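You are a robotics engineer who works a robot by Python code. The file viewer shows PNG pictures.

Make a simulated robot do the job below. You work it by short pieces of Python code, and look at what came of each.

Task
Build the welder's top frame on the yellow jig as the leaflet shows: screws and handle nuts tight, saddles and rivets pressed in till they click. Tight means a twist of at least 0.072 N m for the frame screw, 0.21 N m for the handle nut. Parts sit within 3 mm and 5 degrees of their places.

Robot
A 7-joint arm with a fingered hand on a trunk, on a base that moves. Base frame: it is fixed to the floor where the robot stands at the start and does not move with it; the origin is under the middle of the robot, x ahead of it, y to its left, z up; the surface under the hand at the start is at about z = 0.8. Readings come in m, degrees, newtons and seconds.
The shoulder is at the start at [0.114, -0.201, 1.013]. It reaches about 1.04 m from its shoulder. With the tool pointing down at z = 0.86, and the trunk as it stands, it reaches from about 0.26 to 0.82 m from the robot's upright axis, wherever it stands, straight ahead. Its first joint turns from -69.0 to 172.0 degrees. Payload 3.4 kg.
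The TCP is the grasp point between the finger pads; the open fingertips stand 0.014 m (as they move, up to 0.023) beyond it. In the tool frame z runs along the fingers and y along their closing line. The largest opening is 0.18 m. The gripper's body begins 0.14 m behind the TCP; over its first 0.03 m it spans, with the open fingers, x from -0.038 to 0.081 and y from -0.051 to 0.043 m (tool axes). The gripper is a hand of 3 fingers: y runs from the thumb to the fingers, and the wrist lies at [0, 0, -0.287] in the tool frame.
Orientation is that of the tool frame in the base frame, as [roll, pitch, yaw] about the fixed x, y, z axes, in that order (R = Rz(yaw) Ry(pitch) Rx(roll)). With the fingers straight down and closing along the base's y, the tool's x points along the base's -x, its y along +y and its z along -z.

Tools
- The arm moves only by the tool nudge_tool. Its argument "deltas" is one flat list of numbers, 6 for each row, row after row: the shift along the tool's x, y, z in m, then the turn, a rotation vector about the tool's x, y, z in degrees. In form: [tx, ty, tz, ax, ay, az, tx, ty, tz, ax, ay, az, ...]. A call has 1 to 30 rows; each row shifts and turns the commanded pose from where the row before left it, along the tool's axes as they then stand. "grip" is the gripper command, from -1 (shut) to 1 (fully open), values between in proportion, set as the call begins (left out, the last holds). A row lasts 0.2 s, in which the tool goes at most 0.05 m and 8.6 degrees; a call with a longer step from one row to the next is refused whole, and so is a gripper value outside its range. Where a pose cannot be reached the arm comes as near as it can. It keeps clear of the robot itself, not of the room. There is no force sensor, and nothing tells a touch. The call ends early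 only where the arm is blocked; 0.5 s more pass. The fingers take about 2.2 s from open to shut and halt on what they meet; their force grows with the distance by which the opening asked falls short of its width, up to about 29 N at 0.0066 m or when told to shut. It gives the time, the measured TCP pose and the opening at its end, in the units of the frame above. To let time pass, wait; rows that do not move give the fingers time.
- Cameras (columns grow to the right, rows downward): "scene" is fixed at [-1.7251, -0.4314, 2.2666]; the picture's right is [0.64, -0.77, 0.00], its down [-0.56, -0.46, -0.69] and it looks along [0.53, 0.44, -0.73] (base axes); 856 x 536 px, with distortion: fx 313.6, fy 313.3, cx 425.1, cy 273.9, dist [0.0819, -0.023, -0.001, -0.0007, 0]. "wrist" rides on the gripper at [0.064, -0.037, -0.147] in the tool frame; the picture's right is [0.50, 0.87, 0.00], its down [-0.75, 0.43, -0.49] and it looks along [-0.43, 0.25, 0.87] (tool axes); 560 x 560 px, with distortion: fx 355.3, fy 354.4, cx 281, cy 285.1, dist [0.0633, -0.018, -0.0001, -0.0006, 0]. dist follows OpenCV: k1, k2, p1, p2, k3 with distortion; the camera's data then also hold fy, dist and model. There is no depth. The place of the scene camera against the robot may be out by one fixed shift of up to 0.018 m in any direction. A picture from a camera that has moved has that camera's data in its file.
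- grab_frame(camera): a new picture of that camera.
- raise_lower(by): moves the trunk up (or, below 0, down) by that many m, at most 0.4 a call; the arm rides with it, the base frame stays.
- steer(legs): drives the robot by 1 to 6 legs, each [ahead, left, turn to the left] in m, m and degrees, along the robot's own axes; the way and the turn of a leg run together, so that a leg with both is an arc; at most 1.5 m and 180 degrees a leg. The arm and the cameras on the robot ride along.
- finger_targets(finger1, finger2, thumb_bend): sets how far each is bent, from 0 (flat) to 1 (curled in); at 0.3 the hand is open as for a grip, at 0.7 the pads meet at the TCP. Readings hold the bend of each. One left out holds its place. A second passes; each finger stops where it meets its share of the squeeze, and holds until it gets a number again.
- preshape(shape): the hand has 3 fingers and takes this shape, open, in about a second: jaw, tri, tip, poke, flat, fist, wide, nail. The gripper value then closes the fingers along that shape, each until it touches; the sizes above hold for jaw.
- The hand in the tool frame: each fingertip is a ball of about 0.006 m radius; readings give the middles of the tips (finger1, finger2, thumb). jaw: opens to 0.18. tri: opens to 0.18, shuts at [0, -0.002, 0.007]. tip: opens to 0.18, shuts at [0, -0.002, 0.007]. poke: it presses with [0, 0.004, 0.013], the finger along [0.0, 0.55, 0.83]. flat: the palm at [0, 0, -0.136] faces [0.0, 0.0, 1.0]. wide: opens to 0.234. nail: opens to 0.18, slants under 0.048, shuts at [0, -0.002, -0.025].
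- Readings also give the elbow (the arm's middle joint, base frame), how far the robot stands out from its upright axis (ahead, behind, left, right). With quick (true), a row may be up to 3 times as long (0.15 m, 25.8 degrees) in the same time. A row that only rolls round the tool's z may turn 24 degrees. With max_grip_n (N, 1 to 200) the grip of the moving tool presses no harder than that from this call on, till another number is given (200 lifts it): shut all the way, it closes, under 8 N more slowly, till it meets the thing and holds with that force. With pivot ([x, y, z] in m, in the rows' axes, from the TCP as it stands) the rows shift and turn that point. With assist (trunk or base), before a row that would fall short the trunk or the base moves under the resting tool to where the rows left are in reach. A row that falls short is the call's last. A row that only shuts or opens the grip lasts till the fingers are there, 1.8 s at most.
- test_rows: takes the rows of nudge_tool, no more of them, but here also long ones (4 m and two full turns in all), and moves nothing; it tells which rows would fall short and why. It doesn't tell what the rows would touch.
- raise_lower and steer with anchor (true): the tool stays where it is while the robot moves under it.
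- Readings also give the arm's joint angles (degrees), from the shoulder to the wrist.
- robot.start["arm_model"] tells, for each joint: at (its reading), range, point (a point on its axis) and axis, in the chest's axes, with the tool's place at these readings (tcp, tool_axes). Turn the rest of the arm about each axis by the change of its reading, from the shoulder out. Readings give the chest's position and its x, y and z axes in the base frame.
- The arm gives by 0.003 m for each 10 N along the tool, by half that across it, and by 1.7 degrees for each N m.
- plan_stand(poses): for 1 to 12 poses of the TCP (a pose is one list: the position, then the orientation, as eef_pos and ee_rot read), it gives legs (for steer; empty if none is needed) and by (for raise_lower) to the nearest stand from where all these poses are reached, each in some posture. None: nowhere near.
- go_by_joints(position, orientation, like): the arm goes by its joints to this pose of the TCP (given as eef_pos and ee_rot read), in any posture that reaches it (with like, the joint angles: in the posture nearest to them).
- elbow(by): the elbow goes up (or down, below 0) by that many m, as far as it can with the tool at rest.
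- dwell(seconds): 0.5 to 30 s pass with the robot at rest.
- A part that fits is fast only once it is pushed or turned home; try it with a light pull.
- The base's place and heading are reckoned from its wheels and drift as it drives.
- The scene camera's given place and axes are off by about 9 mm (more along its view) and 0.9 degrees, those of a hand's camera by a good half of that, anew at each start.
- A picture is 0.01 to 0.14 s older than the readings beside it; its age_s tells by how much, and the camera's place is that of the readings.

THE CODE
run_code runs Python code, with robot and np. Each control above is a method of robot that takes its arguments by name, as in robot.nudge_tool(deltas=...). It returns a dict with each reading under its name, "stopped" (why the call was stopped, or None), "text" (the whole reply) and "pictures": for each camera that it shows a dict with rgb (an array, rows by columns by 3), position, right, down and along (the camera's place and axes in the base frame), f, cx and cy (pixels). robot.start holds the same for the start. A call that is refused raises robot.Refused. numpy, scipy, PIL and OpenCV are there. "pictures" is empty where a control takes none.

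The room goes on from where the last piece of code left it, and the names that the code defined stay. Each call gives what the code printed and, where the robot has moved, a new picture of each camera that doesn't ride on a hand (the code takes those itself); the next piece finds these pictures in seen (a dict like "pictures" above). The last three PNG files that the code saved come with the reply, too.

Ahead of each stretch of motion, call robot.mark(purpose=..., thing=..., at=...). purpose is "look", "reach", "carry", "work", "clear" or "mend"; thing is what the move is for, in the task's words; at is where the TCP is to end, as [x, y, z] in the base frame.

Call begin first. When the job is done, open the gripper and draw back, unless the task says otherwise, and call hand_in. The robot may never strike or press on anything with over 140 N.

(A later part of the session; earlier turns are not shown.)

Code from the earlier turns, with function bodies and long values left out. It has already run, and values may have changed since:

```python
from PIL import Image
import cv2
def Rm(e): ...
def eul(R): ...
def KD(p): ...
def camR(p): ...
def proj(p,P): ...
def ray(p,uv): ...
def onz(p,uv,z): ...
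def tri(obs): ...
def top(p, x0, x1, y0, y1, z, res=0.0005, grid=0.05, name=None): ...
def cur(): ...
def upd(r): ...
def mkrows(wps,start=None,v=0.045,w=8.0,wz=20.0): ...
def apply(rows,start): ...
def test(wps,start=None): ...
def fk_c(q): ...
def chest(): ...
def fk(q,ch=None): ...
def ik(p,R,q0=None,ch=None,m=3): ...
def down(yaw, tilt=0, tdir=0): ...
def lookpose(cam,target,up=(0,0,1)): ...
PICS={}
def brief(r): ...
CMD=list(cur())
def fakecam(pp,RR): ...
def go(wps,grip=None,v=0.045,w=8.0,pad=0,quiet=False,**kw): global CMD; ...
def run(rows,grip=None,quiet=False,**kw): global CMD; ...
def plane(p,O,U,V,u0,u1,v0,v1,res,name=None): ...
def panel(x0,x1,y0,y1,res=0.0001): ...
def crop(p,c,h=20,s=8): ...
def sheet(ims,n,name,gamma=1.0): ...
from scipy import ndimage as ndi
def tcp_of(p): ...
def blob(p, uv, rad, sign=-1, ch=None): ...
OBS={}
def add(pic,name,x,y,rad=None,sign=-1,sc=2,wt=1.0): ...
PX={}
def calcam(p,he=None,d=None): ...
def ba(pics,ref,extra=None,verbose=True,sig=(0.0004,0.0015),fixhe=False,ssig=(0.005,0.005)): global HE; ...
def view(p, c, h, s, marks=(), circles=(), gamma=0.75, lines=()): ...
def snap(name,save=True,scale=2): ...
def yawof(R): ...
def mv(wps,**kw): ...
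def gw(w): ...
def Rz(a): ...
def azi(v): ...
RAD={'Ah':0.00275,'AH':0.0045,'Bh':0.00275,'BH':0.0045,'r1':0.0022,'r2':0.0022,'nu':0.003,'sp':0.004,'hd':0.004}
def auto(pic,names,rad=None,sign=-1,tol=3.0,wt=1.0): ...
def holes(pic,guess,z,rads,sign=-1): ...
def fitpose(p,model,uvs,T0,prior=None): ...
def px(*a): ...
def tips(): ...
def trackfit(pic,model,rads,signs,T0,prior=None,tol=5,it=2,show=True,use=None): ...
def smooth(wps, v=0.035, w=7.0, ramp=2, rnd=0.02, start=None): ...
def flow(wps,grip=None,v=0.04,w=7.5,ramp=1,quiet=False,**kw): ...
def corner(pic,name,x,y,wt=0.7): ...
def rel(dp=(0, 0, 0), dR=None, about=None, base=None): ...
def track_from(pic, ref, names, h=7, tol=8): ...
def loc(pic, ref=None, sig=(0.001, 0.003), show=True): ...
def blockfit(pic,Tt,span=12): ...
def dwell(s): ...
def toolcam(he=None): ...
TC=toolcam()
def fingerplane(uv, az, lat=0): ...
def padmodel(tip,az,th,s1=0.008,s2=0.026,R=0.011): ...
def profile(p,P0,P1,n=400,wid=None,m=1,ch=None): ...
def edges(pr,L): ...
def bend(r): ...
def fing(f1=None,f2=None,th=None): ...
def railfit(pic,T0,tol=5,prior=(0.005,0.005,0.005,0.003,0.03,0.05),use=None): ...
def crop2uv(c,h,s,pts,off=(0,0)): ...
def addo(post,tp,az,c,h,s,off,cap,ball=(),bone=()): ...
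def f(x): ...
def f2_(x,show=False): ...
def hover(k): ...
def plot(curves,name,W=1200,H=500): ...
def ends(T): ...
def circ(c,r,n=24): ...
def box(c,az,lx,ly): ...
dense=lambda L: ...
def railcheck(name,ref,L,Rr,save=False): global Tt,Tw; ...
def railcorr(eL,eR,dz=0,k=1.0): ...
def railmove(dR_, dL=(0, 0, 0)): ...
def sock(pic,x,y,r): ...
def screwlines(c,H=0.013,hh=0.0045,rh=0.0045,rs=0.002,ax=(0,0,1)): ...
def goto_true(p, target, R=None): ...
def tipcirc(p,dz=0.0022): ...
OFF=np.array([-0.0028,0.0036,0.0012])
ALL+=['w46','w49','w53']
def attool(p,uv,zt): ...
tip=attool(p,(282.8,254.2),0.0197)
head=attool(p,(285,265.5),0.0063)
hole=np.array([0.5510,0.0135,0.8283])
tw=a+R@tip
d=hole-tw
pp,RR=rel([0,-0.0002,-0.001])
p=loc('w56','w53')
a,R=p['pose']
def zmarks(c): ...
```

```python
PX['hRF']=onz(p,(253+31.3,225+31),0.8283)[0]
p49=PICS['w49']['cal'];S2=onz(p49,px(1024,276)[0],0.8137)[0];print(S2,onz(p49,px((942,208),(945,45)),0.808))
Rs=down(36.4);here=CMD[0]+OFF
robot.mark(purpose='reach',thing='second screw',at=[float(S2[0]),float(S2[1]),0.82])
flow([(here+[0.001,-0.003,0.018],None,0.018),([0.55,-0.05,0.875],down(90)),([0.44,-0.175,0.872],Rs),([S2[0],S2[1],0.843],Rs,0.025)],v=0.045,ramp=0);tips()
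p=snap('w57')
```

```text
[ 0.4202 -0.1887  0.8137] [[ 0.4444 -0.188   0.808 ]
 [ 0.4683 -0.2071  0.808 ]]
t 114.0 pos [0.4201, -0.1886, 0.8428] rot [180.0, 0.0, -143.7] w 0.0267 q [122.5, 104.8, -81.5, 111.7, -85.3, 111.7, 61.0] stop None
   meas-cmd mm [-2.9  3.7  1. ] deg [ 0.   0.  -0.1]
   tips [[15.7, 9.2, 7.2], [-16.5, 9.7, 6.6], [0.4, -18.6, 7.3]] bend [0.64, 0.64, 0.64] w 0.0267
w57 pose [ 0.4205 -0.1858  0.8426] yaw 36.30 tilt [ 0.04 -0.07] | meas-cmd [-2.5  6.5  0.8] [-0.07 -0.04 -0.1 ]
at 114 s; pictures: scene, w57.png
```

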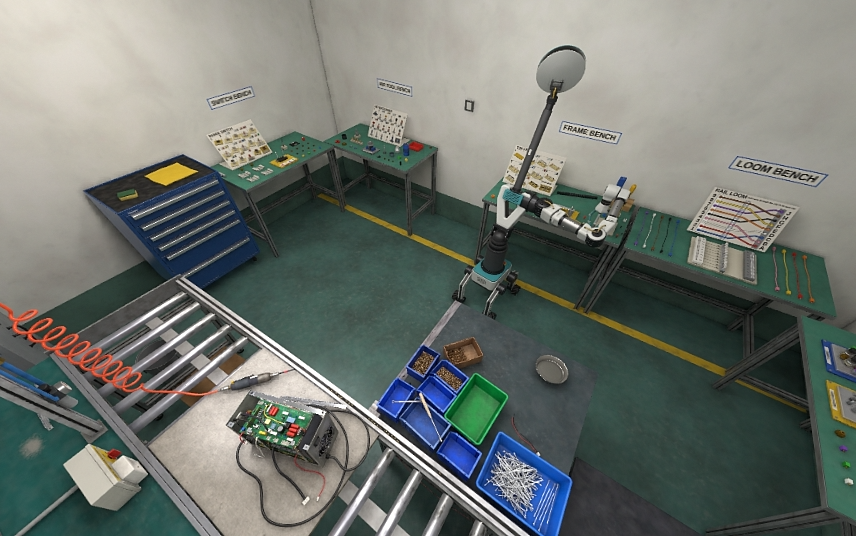

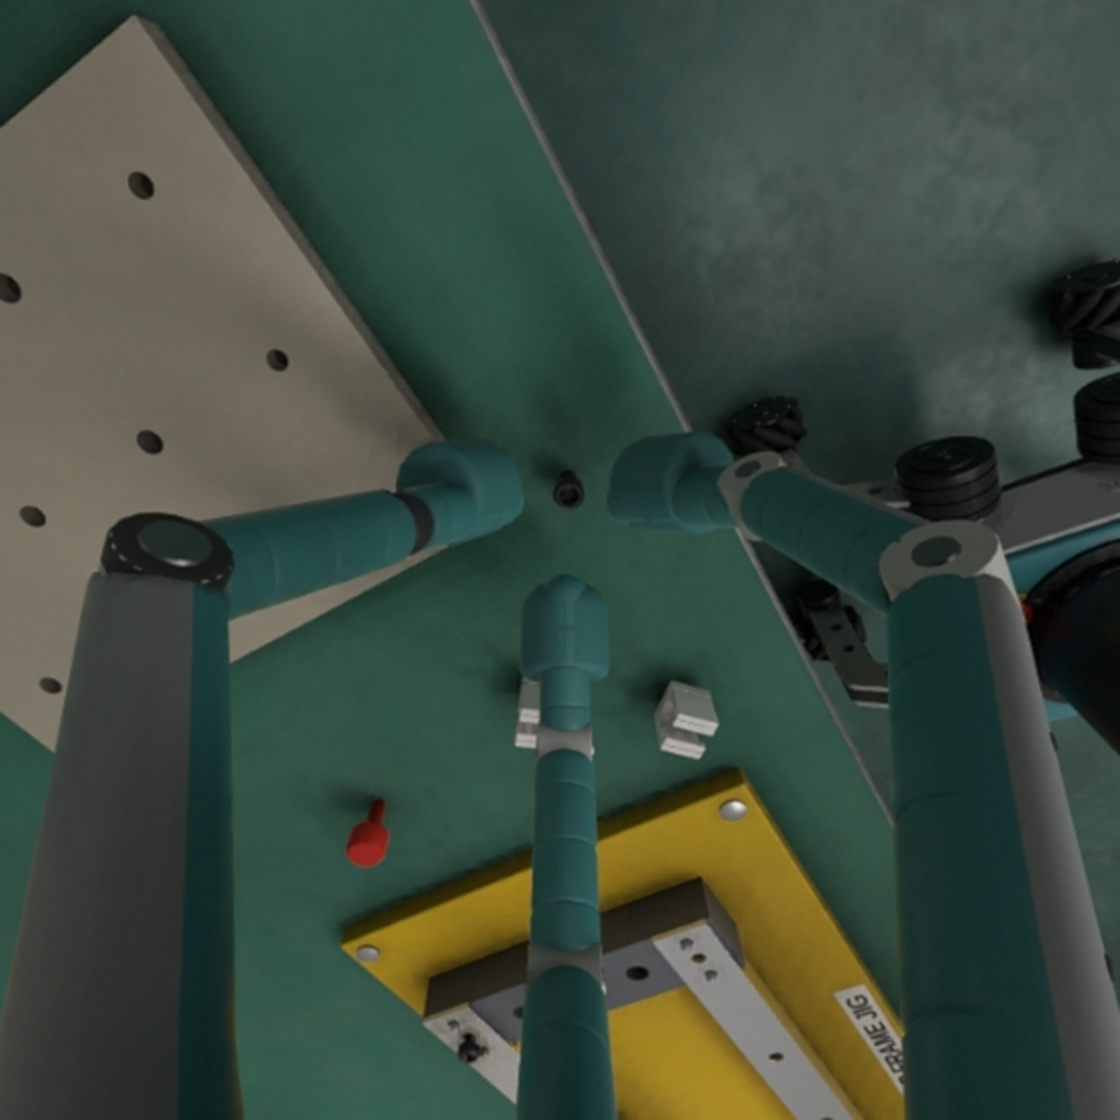

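```python
for i,g in enumerate([(494,202),(411,161),(323,117),(465,287),(387,250),(303,212),(440,363),(365,330),(285,296),(417,431)]):
    n='P%d'%(i+1);add('w0',n,*g,2.7);PX[n]=onz(PICS['w0']['cal'],OBS[('w0',n)][0],0.808)[0]
RAD['P1']=0.0026
def autoP(pic,tol=6,excl=()): auto(pic,['P%d'%i for i in range(1,11) if i not in excl],rad=0.0027,tol=tol)
p=calcam(PICS['w57']);print([(n,np.round(proj(p,PX[n])[0]*2)) for n in PX if n[0]=='P'])
add('w49','P1',945,45,7)
for n,g,r_ in (('P3',(141,185),6.5),('P2',(277,359),5.3),('P5',(149,442),6),('P8',(33,516),5.7),('P10',(50,685),4.6)):
    print(n,np.round(proj(p,PX[n])[0]*2),g)
```

```text
[('P1', array([378., 494.])), ('P2', array([271., 356.])), ('P3', array([133., 179.])), ('P4', array([258., 562.])), ('P5', array([143., 438.])), ('P6', array([ -2., 283.])), ('P7', array([148., 625.])), ('P8', array([ 27., 513.])), ('P9', array([-124.,  375.])), ('P10', array([ 45., 682.]))]
P3 [133. 179.] (141, 185)
P2 [271. 356.] (277, 359)
P5 [143. 438.] (149, 442)
P8 [ 27. 513.] (33, 516)
P10 [ 45. 682.] (50, 685)
at 114 s; pictures: none, as the robot has not moved
```

```python
for n,g,r_ in (('P3',(141,185),6.5),('P2',(277,359),5.3),('P5',(149,442),6),('P8',(33,516),5.7),('P10',(50,685),4.6),('Nh',(698,958),2.7),('Nf',(776,1056),2.7),('RHN',(637,973),4.5)): add('w57',n,*g,r_)
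for n,x,y in [('C3',368,954),('C4',733,810)]: add('w57',n,x,y,wt=0.6)
for n,x,y in [('T1',863,985),('T2',835,993),('J3',340,942),('J4',749,783)]: add('w57',n,x,y,wt=0.3)
OBS[('w57','s2')]=(sock('w57',568,493,4.5)[0],0.6);add('w49','s2',1023,276,wt=0.6);add('w0','s2',573,124,wt=0.4)
add('w57','v1',365,852,wt=0.5);add('w49','v1',365,307,wt=0.6);add('w53','v1',893,162,wt=0.6);add('w19','v1',156,369,wt=0.5)
for k in (('w0','s1'),('w7','s1'),('w14','s1')): OBS.pop(k,None)
ALL+=['w57']
names=ba(ALL,2,sig=(0.0008,0.002),verbose=False)
for n in ['s2','v1','P1','P2','P3','P10','Nh','RhN']: print(n,PX[n])
p=PICS['w57']['cal'];a,R=p['pose'];print('true-cmd',(a-CMD[0])*1000)
S2=onz(p,OBS[('w57','s2')][0],0.8137)[0];print(S2);S2[2]=0.8136
sheet([view(p,proj(p,S2-[0,0,0.005])[0],18,14,lines=screwlines(S2,0.0135,0.004,0.0042),gamma=0.5),view(p,(184,418),22,11.45,gamma=0.6),view(p,(343,360),26,9.7,gamma=0.9)],3,'a.png')
```

```text
HE mm [ 5.09 -3.89 -5.65] deg [-0.05  0.04 -0.2 ] sd [0.4  0.4  2.05] [0.06 0.05 0.07]
stands [0, 1] [[ 0.58 -1.48  0.01]
 [ 1.83  1.1   0.04]]
s2 [ 0.4195 -0.1882  0.8131]
v1 [ 0.539  -0.0937  0.8209]
P1 [ 0.4683 -0.2064  0.8093]
P2 [ 0.4737 -0.2502  0.8075]
P3 [ 0.4786 -0.294   0.8079]
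P10 [ 0.5995 -0.1911  0.8079]
Nh [0.4472 0.0021 0.8285]
RhN [0.4472 0.0018 0.8265]
true-cmd [-1.7711  5.1444  0.7021]
[ 0.4192 -0.1883  0.8137]
at 114 s; pictures: a.png
```

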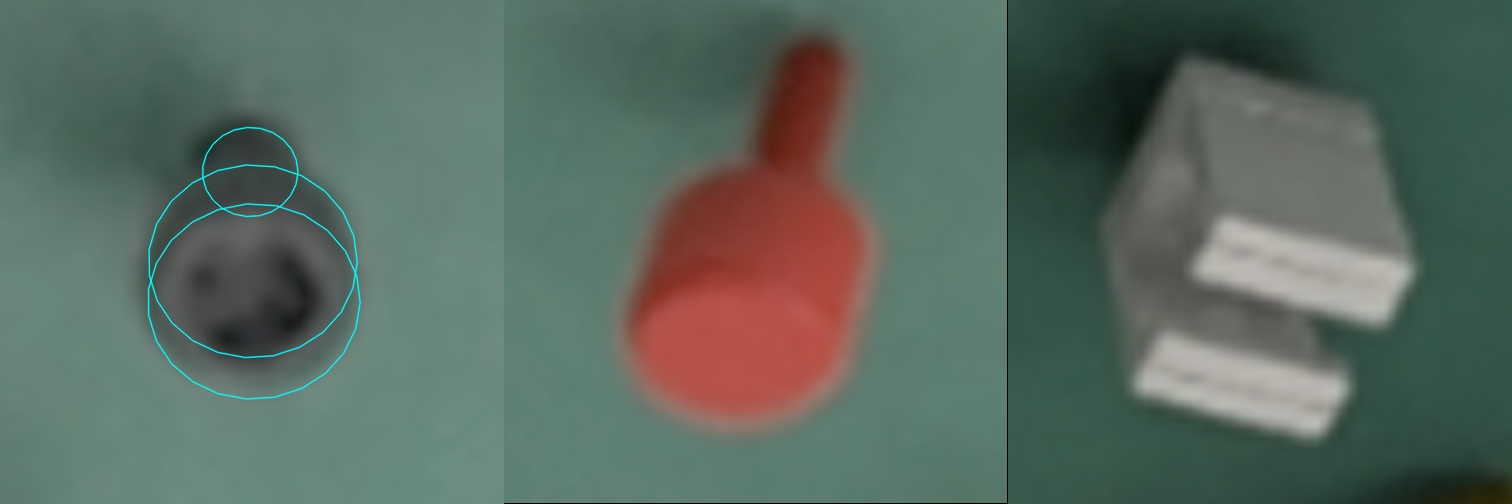

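```python
def headoff(p,S,dz=-0.002):
    a,R=p['pose'];o=R.T@(np.array(S)+[0,0,dz]-a);print('  part in tool',np.round(o*1000,1));return o
S2=np.array([0.4191,-0.1886,0.8134]);HS=np.array([0.0009,-0.0001,0.0086])
pp,RR=goto_true(p,S2+[0,0,-0.002]-R@HS);flow([(pp,RR,0.008)],ramp=0);tips()
p=snap('w58',False);p=loc('w58','w57');o=headoff(p,S2)
ims=[view(p,(283,268),45,7,lines=screwlines(S2,0.0135,0.004,0.0042),circles=tipcirc(p),gamma=0.55)]
if np.linalg.norm((o-HS)[:2])<0.0009 and abs(o[2]-HS[2])<0.0013:
    run(np.zeros((1,6)),grip=-1,max_grip_n=3);tips()
    p=snap('w59',False);p=loc('w59','w57');ims.append(view(p,(283,262),35,9,lines=screwlines(S2,0.0135,0.004,0.0042),gamma=0.5))
sheet(ims,2,'a.png')
```

```text
t 115.1 pos [0.4184, -0.1898, 0.8218] rot [-179.7, -0.2, -143.7] w 0.0267 q [117.6, 106.5, -80.7, 113.1, -86.0, 107.3, 60.4] stop None
   meas-cmd mm [-3.1  3.3  2.5] deg [-0.36 -0.02 -0.1 ]
   tips [[15.7, 9.2, 7.2], [-16.5, 9.7, 6.6], [0.4, -18.6, 7.3]] bend [0.64, 0.64, 0.64] w 0.0267
w58 pose [ 0.4189 -0.1889  0.8219] yaw 36.23 tilt [ 0.12 -0.48] | meas-cmd [-2.6  4.2  2.6] [-0.48 -0.12 -0.17]
  loc w58 12 feat, med 0.09 corr [ 0.81  0.36 -1.43  0.11  0.06  0.1 ] true-cmd [-1.8  4.6  1.2] []
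  part in tool [0.5 0.4 9.1]
t 116.7 pos [0.4183, -0.1896, 0.8219] rot [-179.7, -0.1, -143.7] w 0.0056 q [117.6, 106.5, -80.7, 113.1, -85.9, 107.3, 60.4] stop None
   meas-cmd mm [-3.2  3.5  2.6] deg [-0.3 -0.1 -0.1]
   tips [[8.0, 4.6, 6.2], [-7.8, 4.8, 7.0], [0.0, -9.3, 7.7]] bend [0.69, 0.69, 0.69] w 0.0056
w59 pose [ 0.4189 -0.1887  0.822 ] yaw 36.22 tilt [ 0.15 -0.45] | meas-cmd [-2.7  4.4  2.8] [-0.45 -0.15 -0.18]
  loc w59 11 feat, med 0.10 corr [ 0.71  0.38 -1.47  0.12  0.05  0.11] true-cmd [-2.   4.8  1.3] []
at 117 s; pictures: scene, a.png
```

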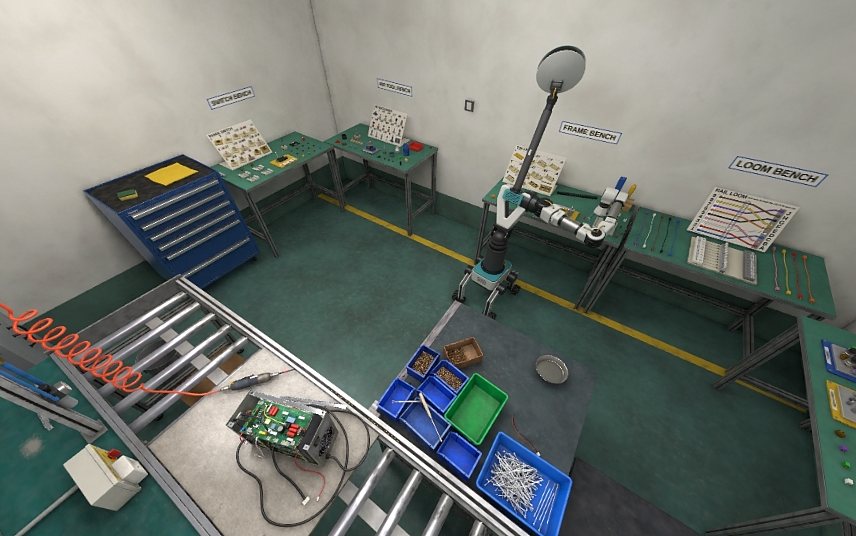

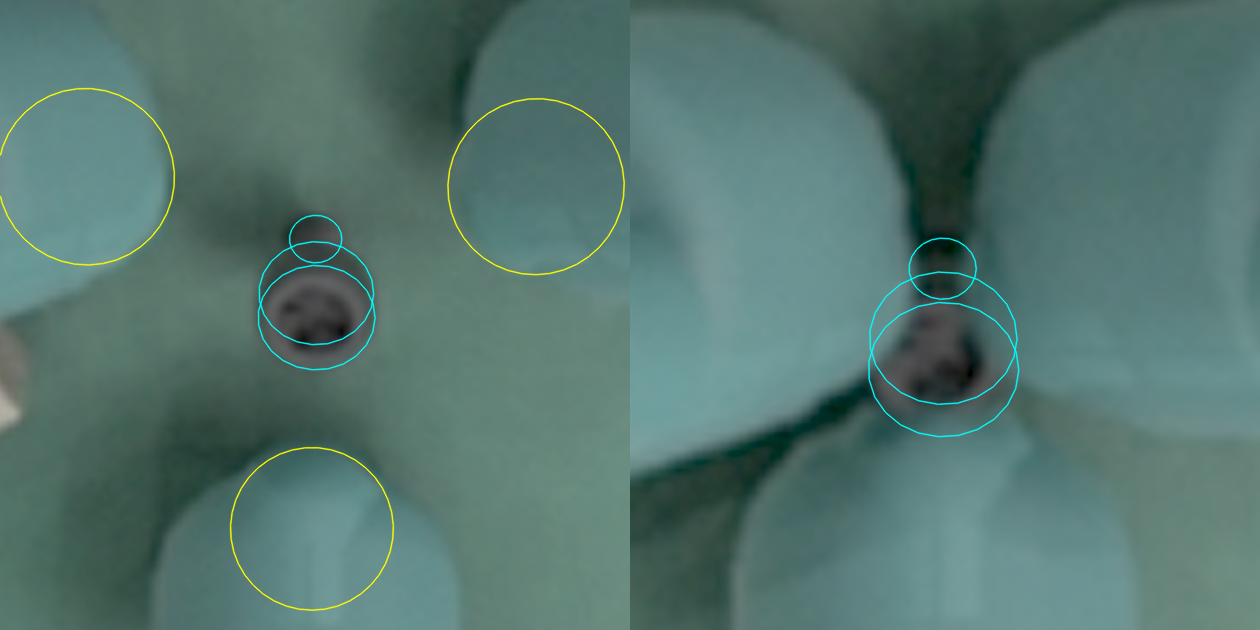

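```python
hole=np.array([0.4472,0.0019,0.8285]);tip=np.array([0.0007,0.0001,0.0206])
OFF=np.array([-0.0022,0.004,0.0013]);tg=hole-Rs@tip+[0,0,0.003]
here=CMD[0]+OFF
robot.mark(purpose='carry',thing='second screw',at=[float(tg[0]),float(tg[1]),0.845])
flow([(here+[0,0,0.016],None,0.008),([0.422,-0.16,0.865],Rs),([0.44,-0.025,0.865],Rs),(tg,Rs,0.02)],v=0.035,ramp=0);tips()
p=snap('w60')
```

```text
t 119.2 pos [0.4474, 0.0018, 0.8517] rot [-179.7, -0.1, -143.7] w 0.007 q [109.9, 83.2, -68.7, 127.4, -76.2, 108.1, 99.8] stop None
   meas-cmd mm [-2.6  3.6  0.9] deg [-0.3 -0.1 -0.1]
   tips [[8.0, 4.6, 6.2], [-7.8, 4.8, 7.0], [-0.2, -8.8, 7.3]] bend [0.69, 0.69, 0.68] w 0.007
w60 pose [0.4471 0.0026 0.852 ] yaw 36.30 tilt [ 0.11 -0.58] | meas-cmd [-2.9  4.3  1.2] [-0.58 -0.11 -0.1 ]
at 119 s; pictures: scene, w60.png
```

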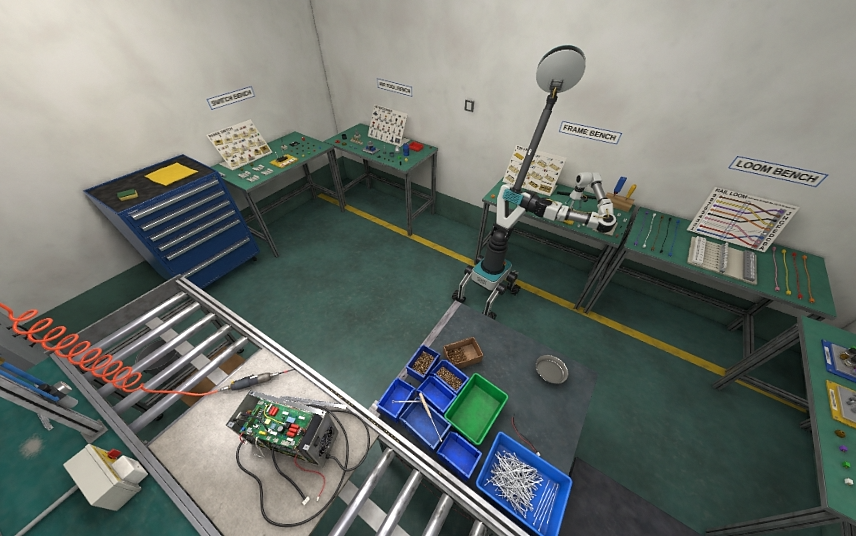

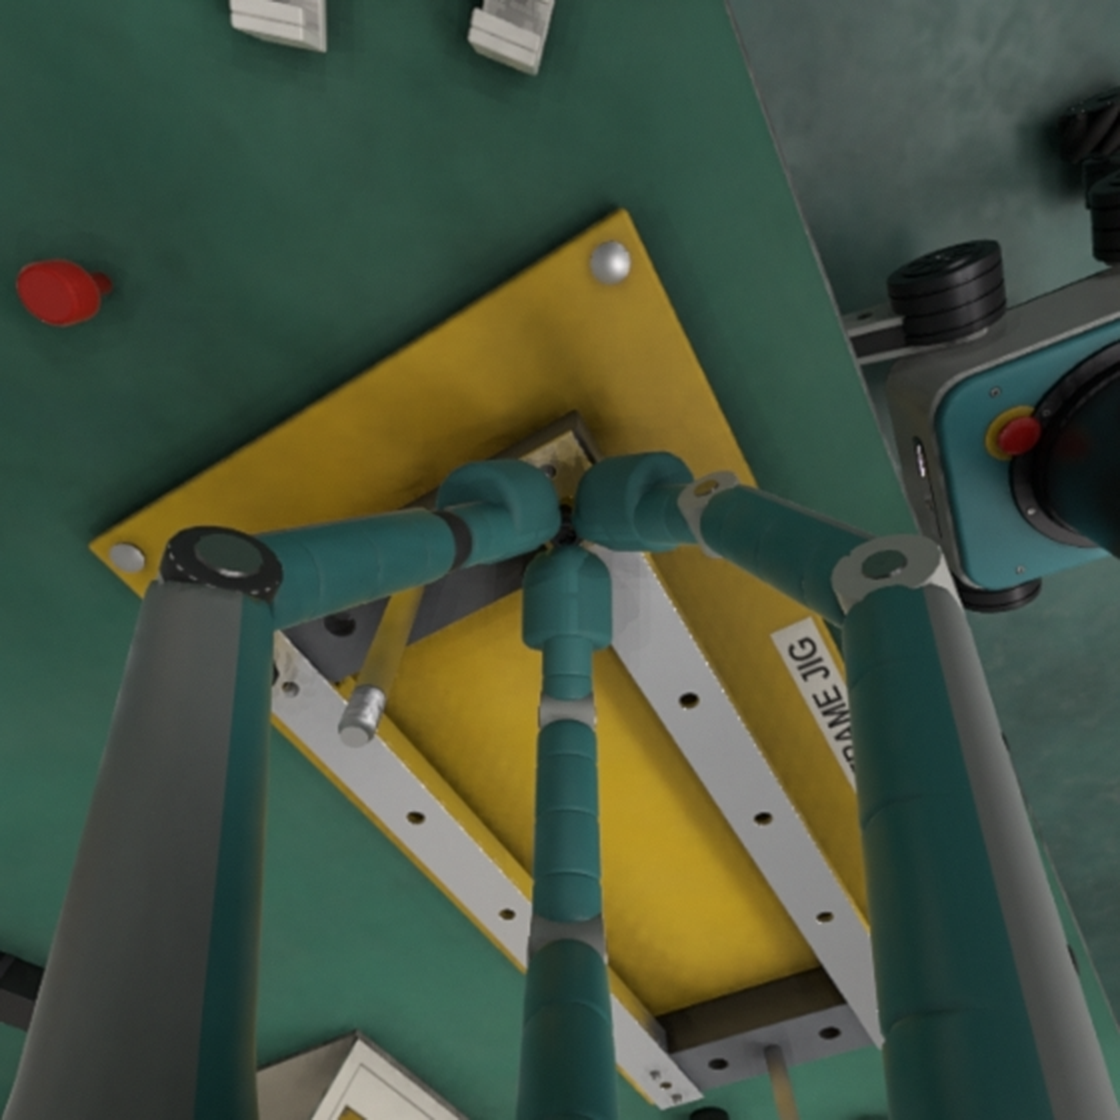

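```python
LM={}
for n in ['Fd','Fe','Ff','Nd','Ne','Nf']: LM[n]=(0.003,-1,None,1.0)
for n in ['LHF','LHN','RHF','RHN']: LM[n]=(0.0045,-1,None,0.4)
for n in ['C1','C2','C3','C4']: LM[n]=(0.0042,1,[-0.3,0,1],0.5)
for i in range(1,11): LM['P%d'%i]=(0.0027,-1,None,0.6)
def fingermask(p):
    # capsules of the three fingers in the picture, from the tip readings
    m=np.zeros((560,560),np.uint8)
    for t,az in zip(p['tips'],(30,150,-90)):
        e=np.array([np.cos(np.radians(az)),np.sin(np.radians(az)),0]);r=t@e
        k=np.interp(r,[0.006,0.036,0.096],[0.045,0.036,0.004]);j=np.interp(r,[0.006,0.036,0.096],[0.021,0.019,0.0])
        pts=[(t+e*0.006+[0,0,0.001],0.0135),(t+e*0.012+[0,0,-0.008],0.0135),(t+e*j+[0,0,-0.026],0.009),(t+e*k+[0,0,-0.076],0.010),(e*0.033+[0,0,-0.14],0.010)]
        for (A,ra),(B,rb) in zip(pts[:-1],pts[1:]):
            for s in np.linspace(0,1,14):
                P=A+s*(B-A);d=(P-TC['position'])@TC['along']
                if d<0.012: continue
                uv=proj(TC,P)[0]
                if uv[0]>-5000: cv2.circle(m,(int(uv[0]),int(uv[1])),int((ra+s*(rb-ra))*355/d*1.1),1,-1)
    return m
def autoloc(pic,tol=7,excl=(),sig=(0.001,0.003),show=True,guess=None):
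    P0=PICS[pic];p=calcam(P0) if guess is None else guess;m=ndi.binary_dilation(fingermask(P0),iterations=3)
    for it in range(2):
        for k in [k for k in OBS if k[0]==pic and k[1] in LM]: del OBS[k]
        for n,(rad,sg,ch,wt) in LM.items():
            if n in excl or n not in PX: continue
            uv=proj(p,PX[n])[0]
            if not (9<uv[0]<551 and 9<uv[1]<551) or m[int(uv[1]),int(uv[0])]: continue
            c_=proj(p,circ(PX[n],rad));rp=np.sqrt(abs(cv2.contourArea(c_.astype(np.float32)))/np.pi)
            c,rr=blob(p,uv,rp,sg,ch)
            if np.linalg.norm(c-uv)<(tol if it==0 else 1.5) and 0.72*rp<rr<1.3*rp: OBS[(pic,n)]=(c,wt)
        p=loc(pic,None,sig,show=show and it==1)
    if show: print('   ',[k[1] for k in OBS if k[0]==pic])
    return p
p=autoloc('w60');a,R=p['pose'];print('tip-hole',(a+R@tip-hole)*1000)
sheet([view(p,(283,255),30,10,lines=[circ(hole,0.0025),circ(a+R@tip,0.002),circ(a+R@(tip-[0,0,0.0135]),0.0042)],gamma=0.55),view(p,(283,255),30,10,gamma=0.45)],2,'a.png')
im=p['rgb'].copy();im[fingermask(p)>0]//=2;Image.fromarray(im).save('b.png')
```

```text
loc w60 9 feat, med 0.31 corr [ 1.52  0.72 -0.48  0.07  0.11  0.08] true-cmd [-1.4  5.1  0.7] [('C4', 1.0)]
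    ['Fe', 'Ff', 'Nd', 'Ne', 'Nf', 'LHF', 'LHN', 'C3', 'C4']
tip-hole [0.7858 0.8865 2.4108]
at 119 s; pictures: a.png, b.png
```

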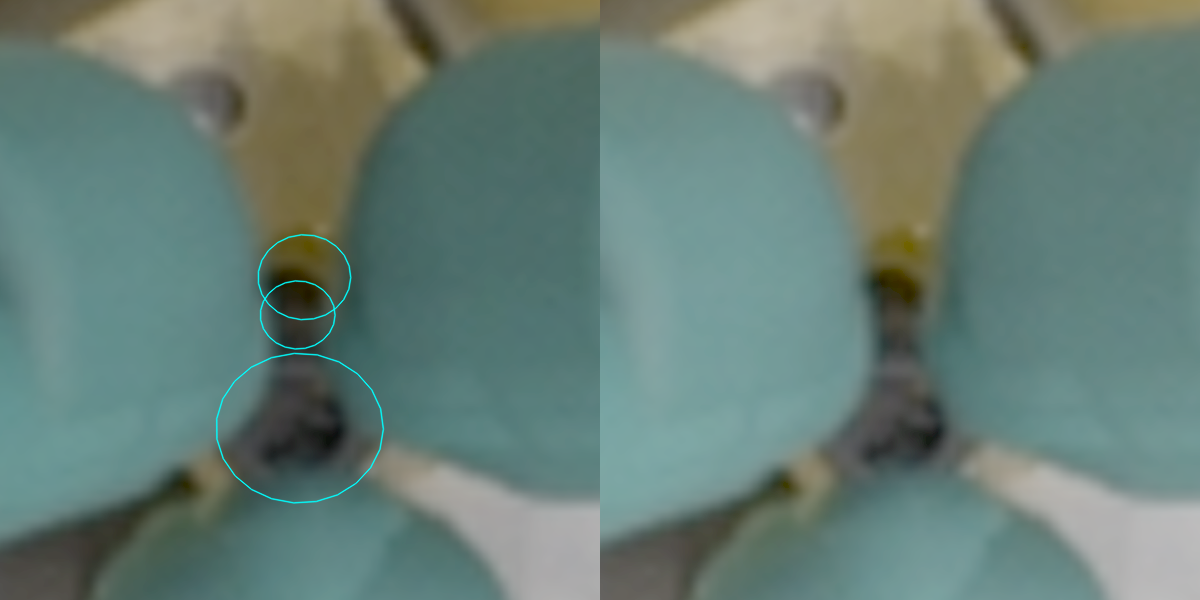

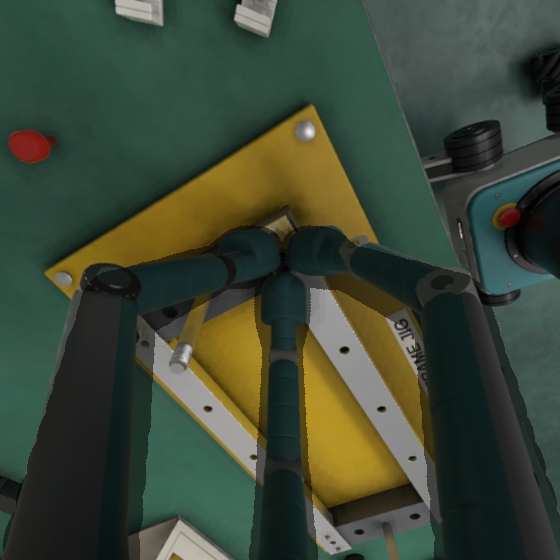

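```python
def pegview(p,hole,tip,rh=0.0025,rs=0.002,L=0.0135,rhead=0.0042,c=(283,255),h=30):
    a,R=p['pose'];return [view(p,c,h,300/h,lines=[circ(hole,rh),circ(a+R@tip,rs),circ(a+R@(tip-[0,0,L]),rhead)],gamma=0.55),view(p,c,h,300/h,gamma=0.45)]
def pegerr(p,hole,tip):
    a,R=p['pose'];e=a+R@tip-hole;print('  tip-hole',np.round(e*1000,2));return e
tip=attool(p,(282.3,255.9),0.0206);print(tip*1000);e=pegerr(p,hole,tip)
pp,RR=rel([-e[0],-e[1],0.0009-e[2]]);flow([(pp,RR,0.002)],ramp=0)
p=snap('w61',False);p=autoloc('w61');e=pegerr(p,hole,tip);ims=pegview(p,hole,tip)
sheet(ims,2,'a.png')
```

```text
[ 0.8736 -0.2603 20.6   ]
  tip-hole [0.86 0.49 2.41]
t 119.8 pos [0.4469, 0.0018, 0.8504] rot [-179.7, -0.1, -143.7] w 0.007 q [109.7, 83.5, -68.7, 127.5, -76.3, 107.9, 99.6] stop None
   meas-cmd mm [-2.3  4.1  1.1] deg [-0.3 -0.1 -0.1]
w61 pose [0.4486 0.0024 0.8502] yaw 36.25 tilt [ 0.07 -0.4 ] | meas-cmd [-0.5  4.7  0.9] [-0.4  -0.07 -0.15]
  loc w61 9 feat, med 0.34 corr [-0.57  0.1   0.21 -0.04  0.06  0.12] true-cmd [-1.1  4.8  1.1] []
    ['Fe', 'Ff', 'Nd', 'Ne', 'Nf', 'LHF', 'LHN', 'C3', 'C4']
  tip-hole [ 0.32 -0.29  1.29]
at 120 s; pictures: scene, a.png
```

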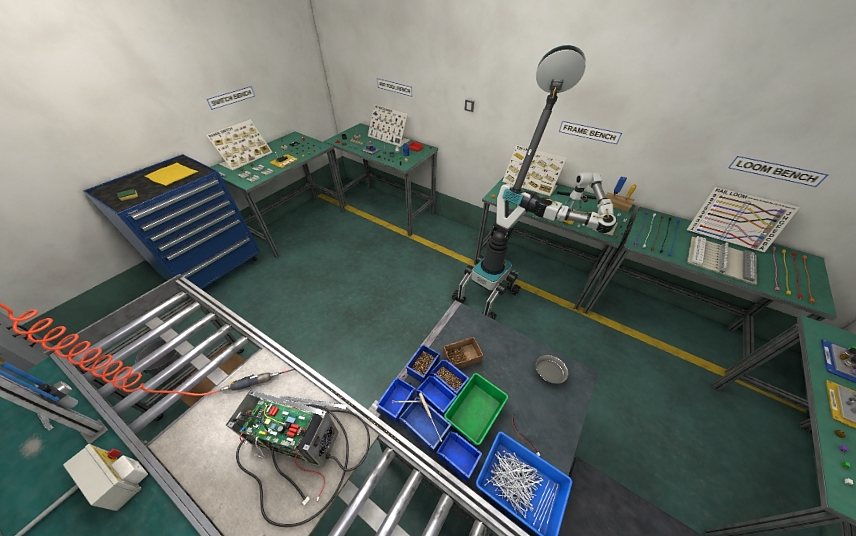

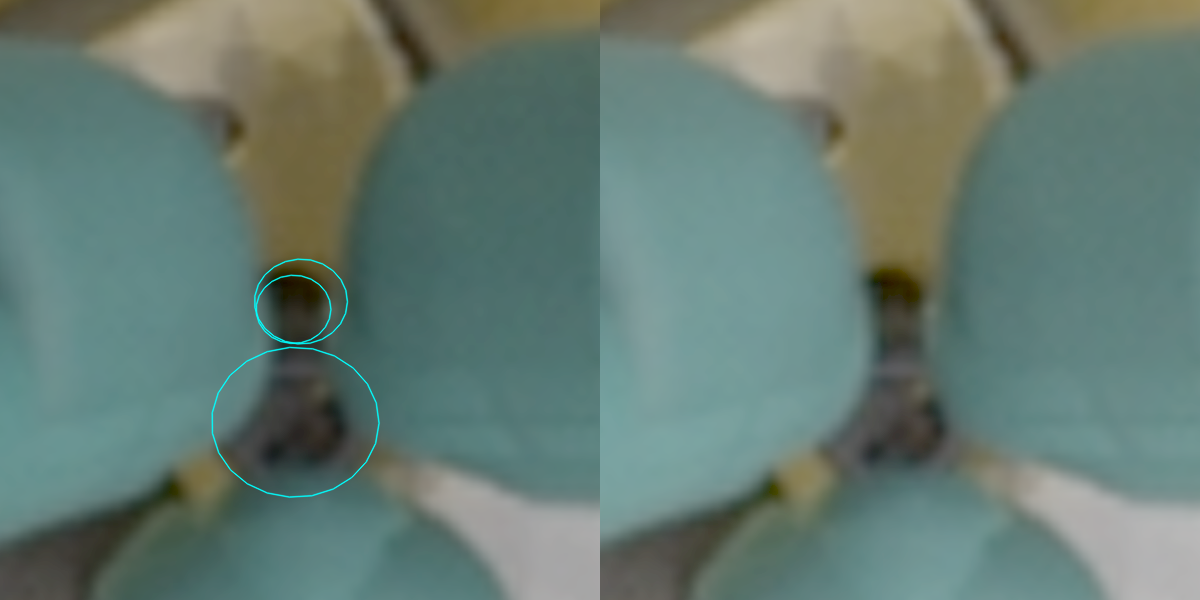

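```python
pp,RR=rel([-0.0004,0.0005,-0.0003]);flow([(pp,RR,0.002),(pp+[0,0,-0.0048],RR,0.002)],ramp=0);tips()
p=snap('w62',False);p=autoloc('w62');e=pegerr(p,hole,tip);sheet(pegview(p,hole,tip),2,'a.png')
```

```text
t 120.5 pos [0.4471, 0.002, 0.8479] rot [-179.7, -0.1, -143.7] w 0.0074 q [109.3, 83.7, -68.8, 127.8, -76.6, 107.4, 99.7] stop None
   meas-cmd mm [-1.7  3.8  3.7] deg [-0.3 -0.1 -0.1]
   tips [[7.3, 5.2, 7.3], [-7.8, 4.8, 7.0], [-0.3, -9.3, 6.9]] bend [0.69, 0.69, 0.68] w 0.0074
w62 pose [0.4474 0.0038 0.8472] yaw 36.43 tilt [ 0.15 -0.44] | meas-cmd [-1.3  5.6  3. ] [-0.44 -0.15  0.03]
  loc w62 9 feat, med 0.35 corr [-0.01 -0.45 -0.28 -0.02  0.15 -0.04] true-cmd [-1.4  5.1  2.7] []
    ['Fe', 'Ff', 'Nd', 'Ne', 'Nf', 'LHF', 'LHN', 'C3', 'C4']
  tip-hole [-0.34  0.56 -2.2 ]
at 121 s; pictures: scene, a.png
```

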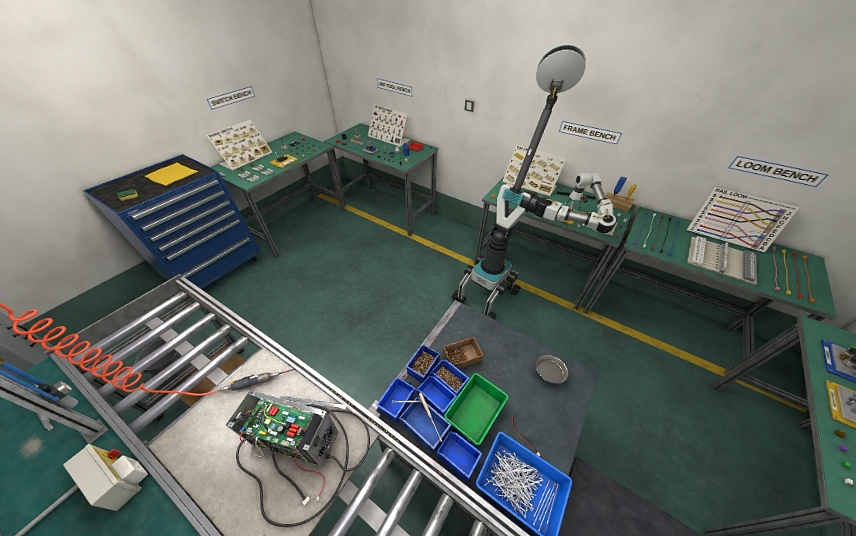

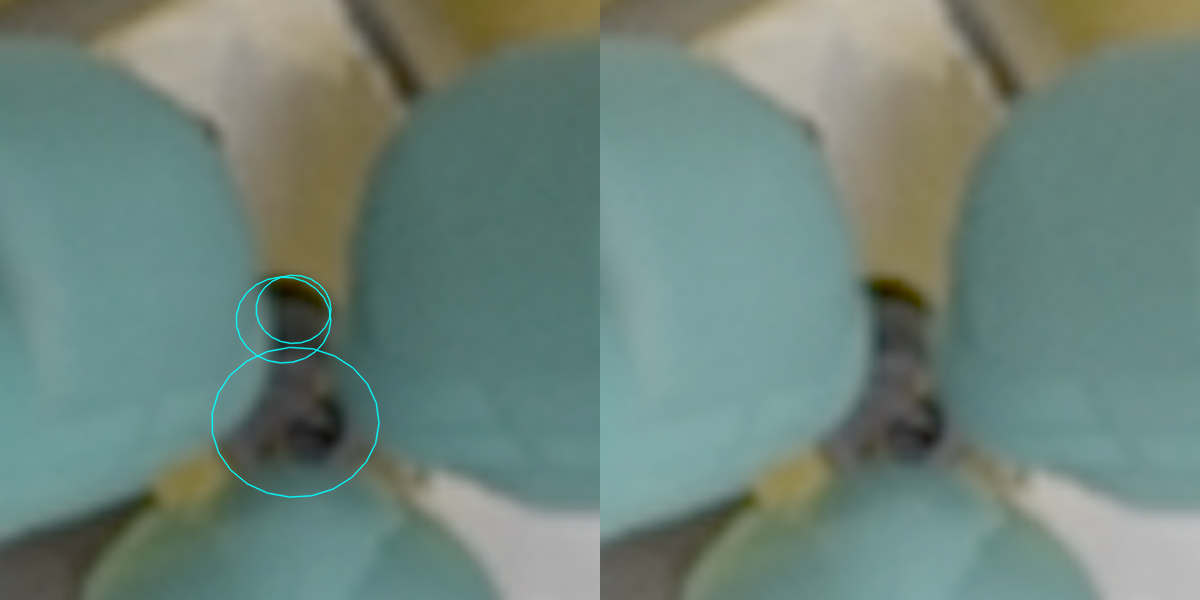

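```python
robot.mark(purpose='clear',thing='second screw',at=[float(pp[0]),float(pp[1]),0.87])
run(np.zeros((1,6)),grip=gw(0.026));tips()
p=snap('w63',False);p=autoloc('w63');a,R=p['pose']
sheet([view(p,(283,255),30,10,lines=[circ(hole,0.0025)],marks=zmarks(hole),gamma=0.55),view(p,(283,255),30,10,gamma=0.45)],2,'a.png')
for i,g in enumerate([(155,128)]): print(onz(PICS['w0']['cal'],px(*g),0.8137))
print(onz(seen['scene'],[(560+735/12,160+800/12),(560+742/12,160+882/12),(560+685/12,160+908/12),(560+375/12,160+852/12)],0.81))
```

```text
t 121.7 pos [0.4469, 0.001, 0.8452] rot [-179.7, -0.1, -143.7] w 0.0274 q [109.1, 83.8, -69.0, 127.9, -76.8, 107.2, 99.6] stop None
   meas-cmd mm [-1.9  2.8  1. ] deg [-0.3 -0.1 -0.1]
   tips [[16.1, 10.3, 7.0], [-19.0, 11.0, 6.9], [0.3, -19.1, 6.8]] bend [0.64, 0.63, 0.64] w 0.0274
w63 pose [0.4465 0.0021 0.8445] yaw 36.26 tilt [ 0.1  -0.43] | meas-cmd [-2.3  3.9  0.3] [-0.43 -0.1  -0.14]
  loc w63 9 feat, med 0.38 corr [ 0.89  0.84  0.63 -0.06  0.05  0.13] true-cmd [-1.4  4.7  0.9] []
    ['Fe', 'Ff', 'Nd', 'Ne', 'Nf', 'LHF', 'LHN', 'RHF', 'C4']
[[ 0.5236 -0.3592  0.8137]]
[[ 0.6088 -0.349   0.81  ]
 [ 0.5313 -0.3765  0.81  ]
 [ 0.4869 -0.3592  0.81  ]
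 [ 0.4299 -0.204   0.81  ]]
at 122 s; pictures: scene, a.png
```

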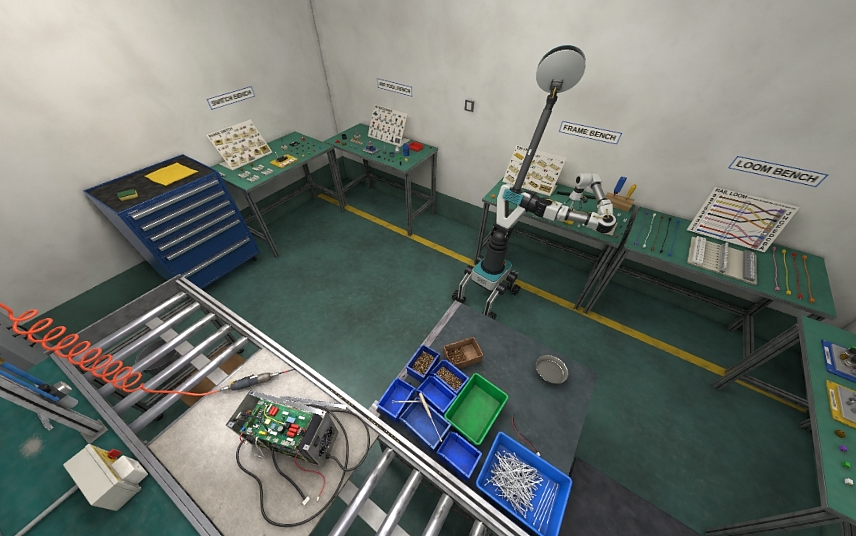

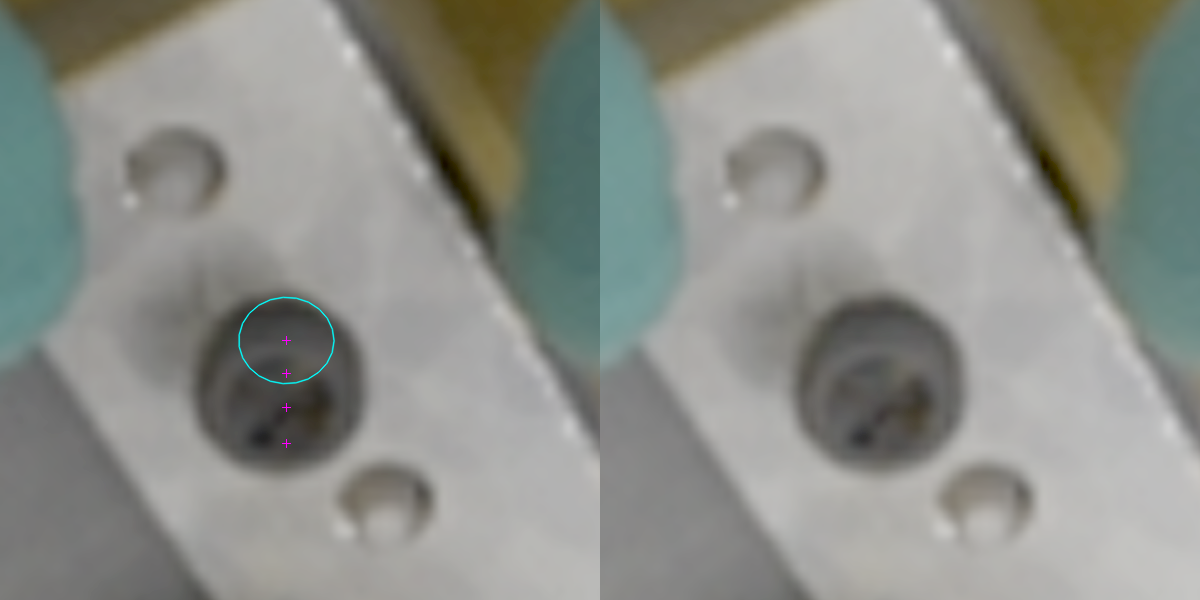

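```python
PX['hRN']=onz(p,(253+28,225+33.7),0.8285)[0];print(PX['hRN'],PX['hRF'])
S3=np.array([0.5236,-0.359,0.8134]);S4=np.array([0.600,-0.333,0.8134])
for S in (S3,S4):
  for yaw in (-24,6,36,96):
    q,e=ik(S+[0,0,0.03],down(yaw),m=1);print(S[:2],yaw,np.round(q),round(e,1))
test([([0.44,-0.03,0.87],down(36.4)),(S3+[0,0,0.05],down(6)),(S3+[0,0,0.007],down(6)),(S3+[0,0,0.06],down(6)),([0.40,0.0,0.9],down(36)),([0.416,0.274,0.85],down(36))]);
```

```text
[0.4474 0.0016 0.8285] [0.5507 0.0133 0.8283]
[ 0.5236 -0.359 ] -24 [108.  89. -70.  69. -97. 108.  92.] 0.0
[ 0.5236 -0.359 ] 6 [108.  89. -70.  69. -97. 108.  62.] 0.0
[ 0.5236 -0.359 ] 36 [108.  89. -70.  69. -97. 108.  32.] 0.0
[ 0.5236 -0.359 ] 96 [108.  89. -70.  69. -97. 108. -28.] 0.0
[ 0.6   -0.333] -24 [ 112.   79.  -73.   60. -100.  108.   94.] 0.0
[ 0.6   -0.333] 6 [ 112.   79.  -74.   60. -100.  108.   64.] 0.0
[ 0.6   -0.333] 36 [112.  79. -74.  60. -99. 108.  34.] 0.0
[ 0.6   -0.333] 96 [113.  79. -75.  60. -99. 107. -26.] 0.0
every row is in reach
fingertips at the last pose, as now bent (base frame): [[0.396, 0.276, 0.843], [0.424, 0.298, 0.842], [0.426, 0.262, 0.843]]
at 122 s; pictures: scene
```

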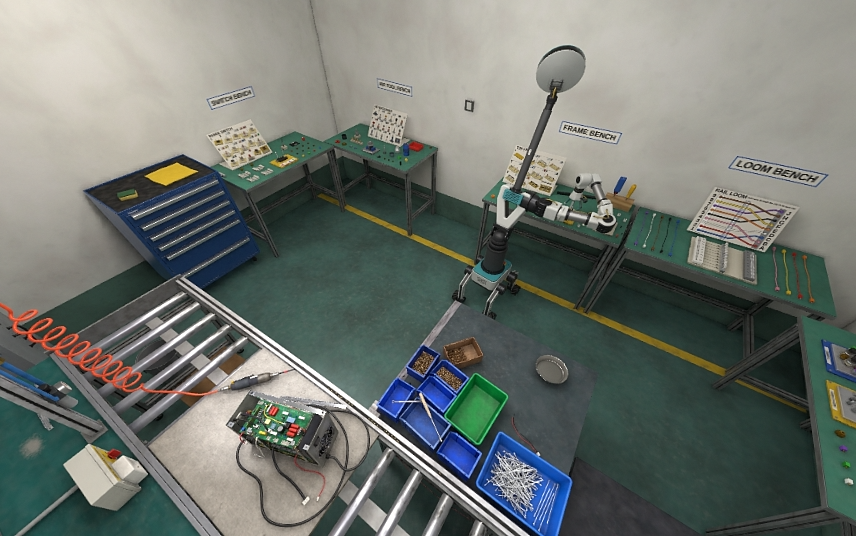

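```python
here=CMD[0]+OFF
robot.mark(purpose='reach',thing='third screw',at=[float(S3[0]),float(S3[1]),0.82])
flow([(here+[0,-0.003,0.02],None,0.02),([0.45,-0.07,0.875],Rs),([0.515,-0.335,0.87],Rs),([S3[0],S3[1],0.845],Rs,0.025)],v=0.047,ramp=0);tips()
p=snap('w64');p=autoloc('w64',tol=9)
```

```text
t 124.2 pos [0.5223, -0.3589, 0.8492] rot [-179.9, -0.2, -143.7] w 0.0274 q [102.9, 90.0, -62.6, 70.6, -98.0, 110.0, 32.6] stop None
   meas-cmd mm [-3.5  4.1  5.5] deg [-0.2  0.1 -0.1]
   tips [[17.0, 9.6, 7.2], [-17.4, 10.0, 7.0], [0.3, -19.1, 6.8]] bend [0.64, 0.64, 0.64] w 0.0274
w64 pose [ 0.521  -0.3596  0.8473] yaw 36.36 tilt [ 0.01 -0.35] | meas-cmd [-4.8  3.4  3.6] [-0.35 -0.01 -0.04]
  loc w64 8 feat, med 0.31 corr [1.97 0.56 0.31 0.07 0.08 0.02] true-cmd [-2.8  4.   3.9] [('P1', 1.5)]
    ['C3', 'P1', 'P2', 'P3', 'P4', 'P5', 'P6', 'P7']
at 124 s; pictures: scene, w64.png
```

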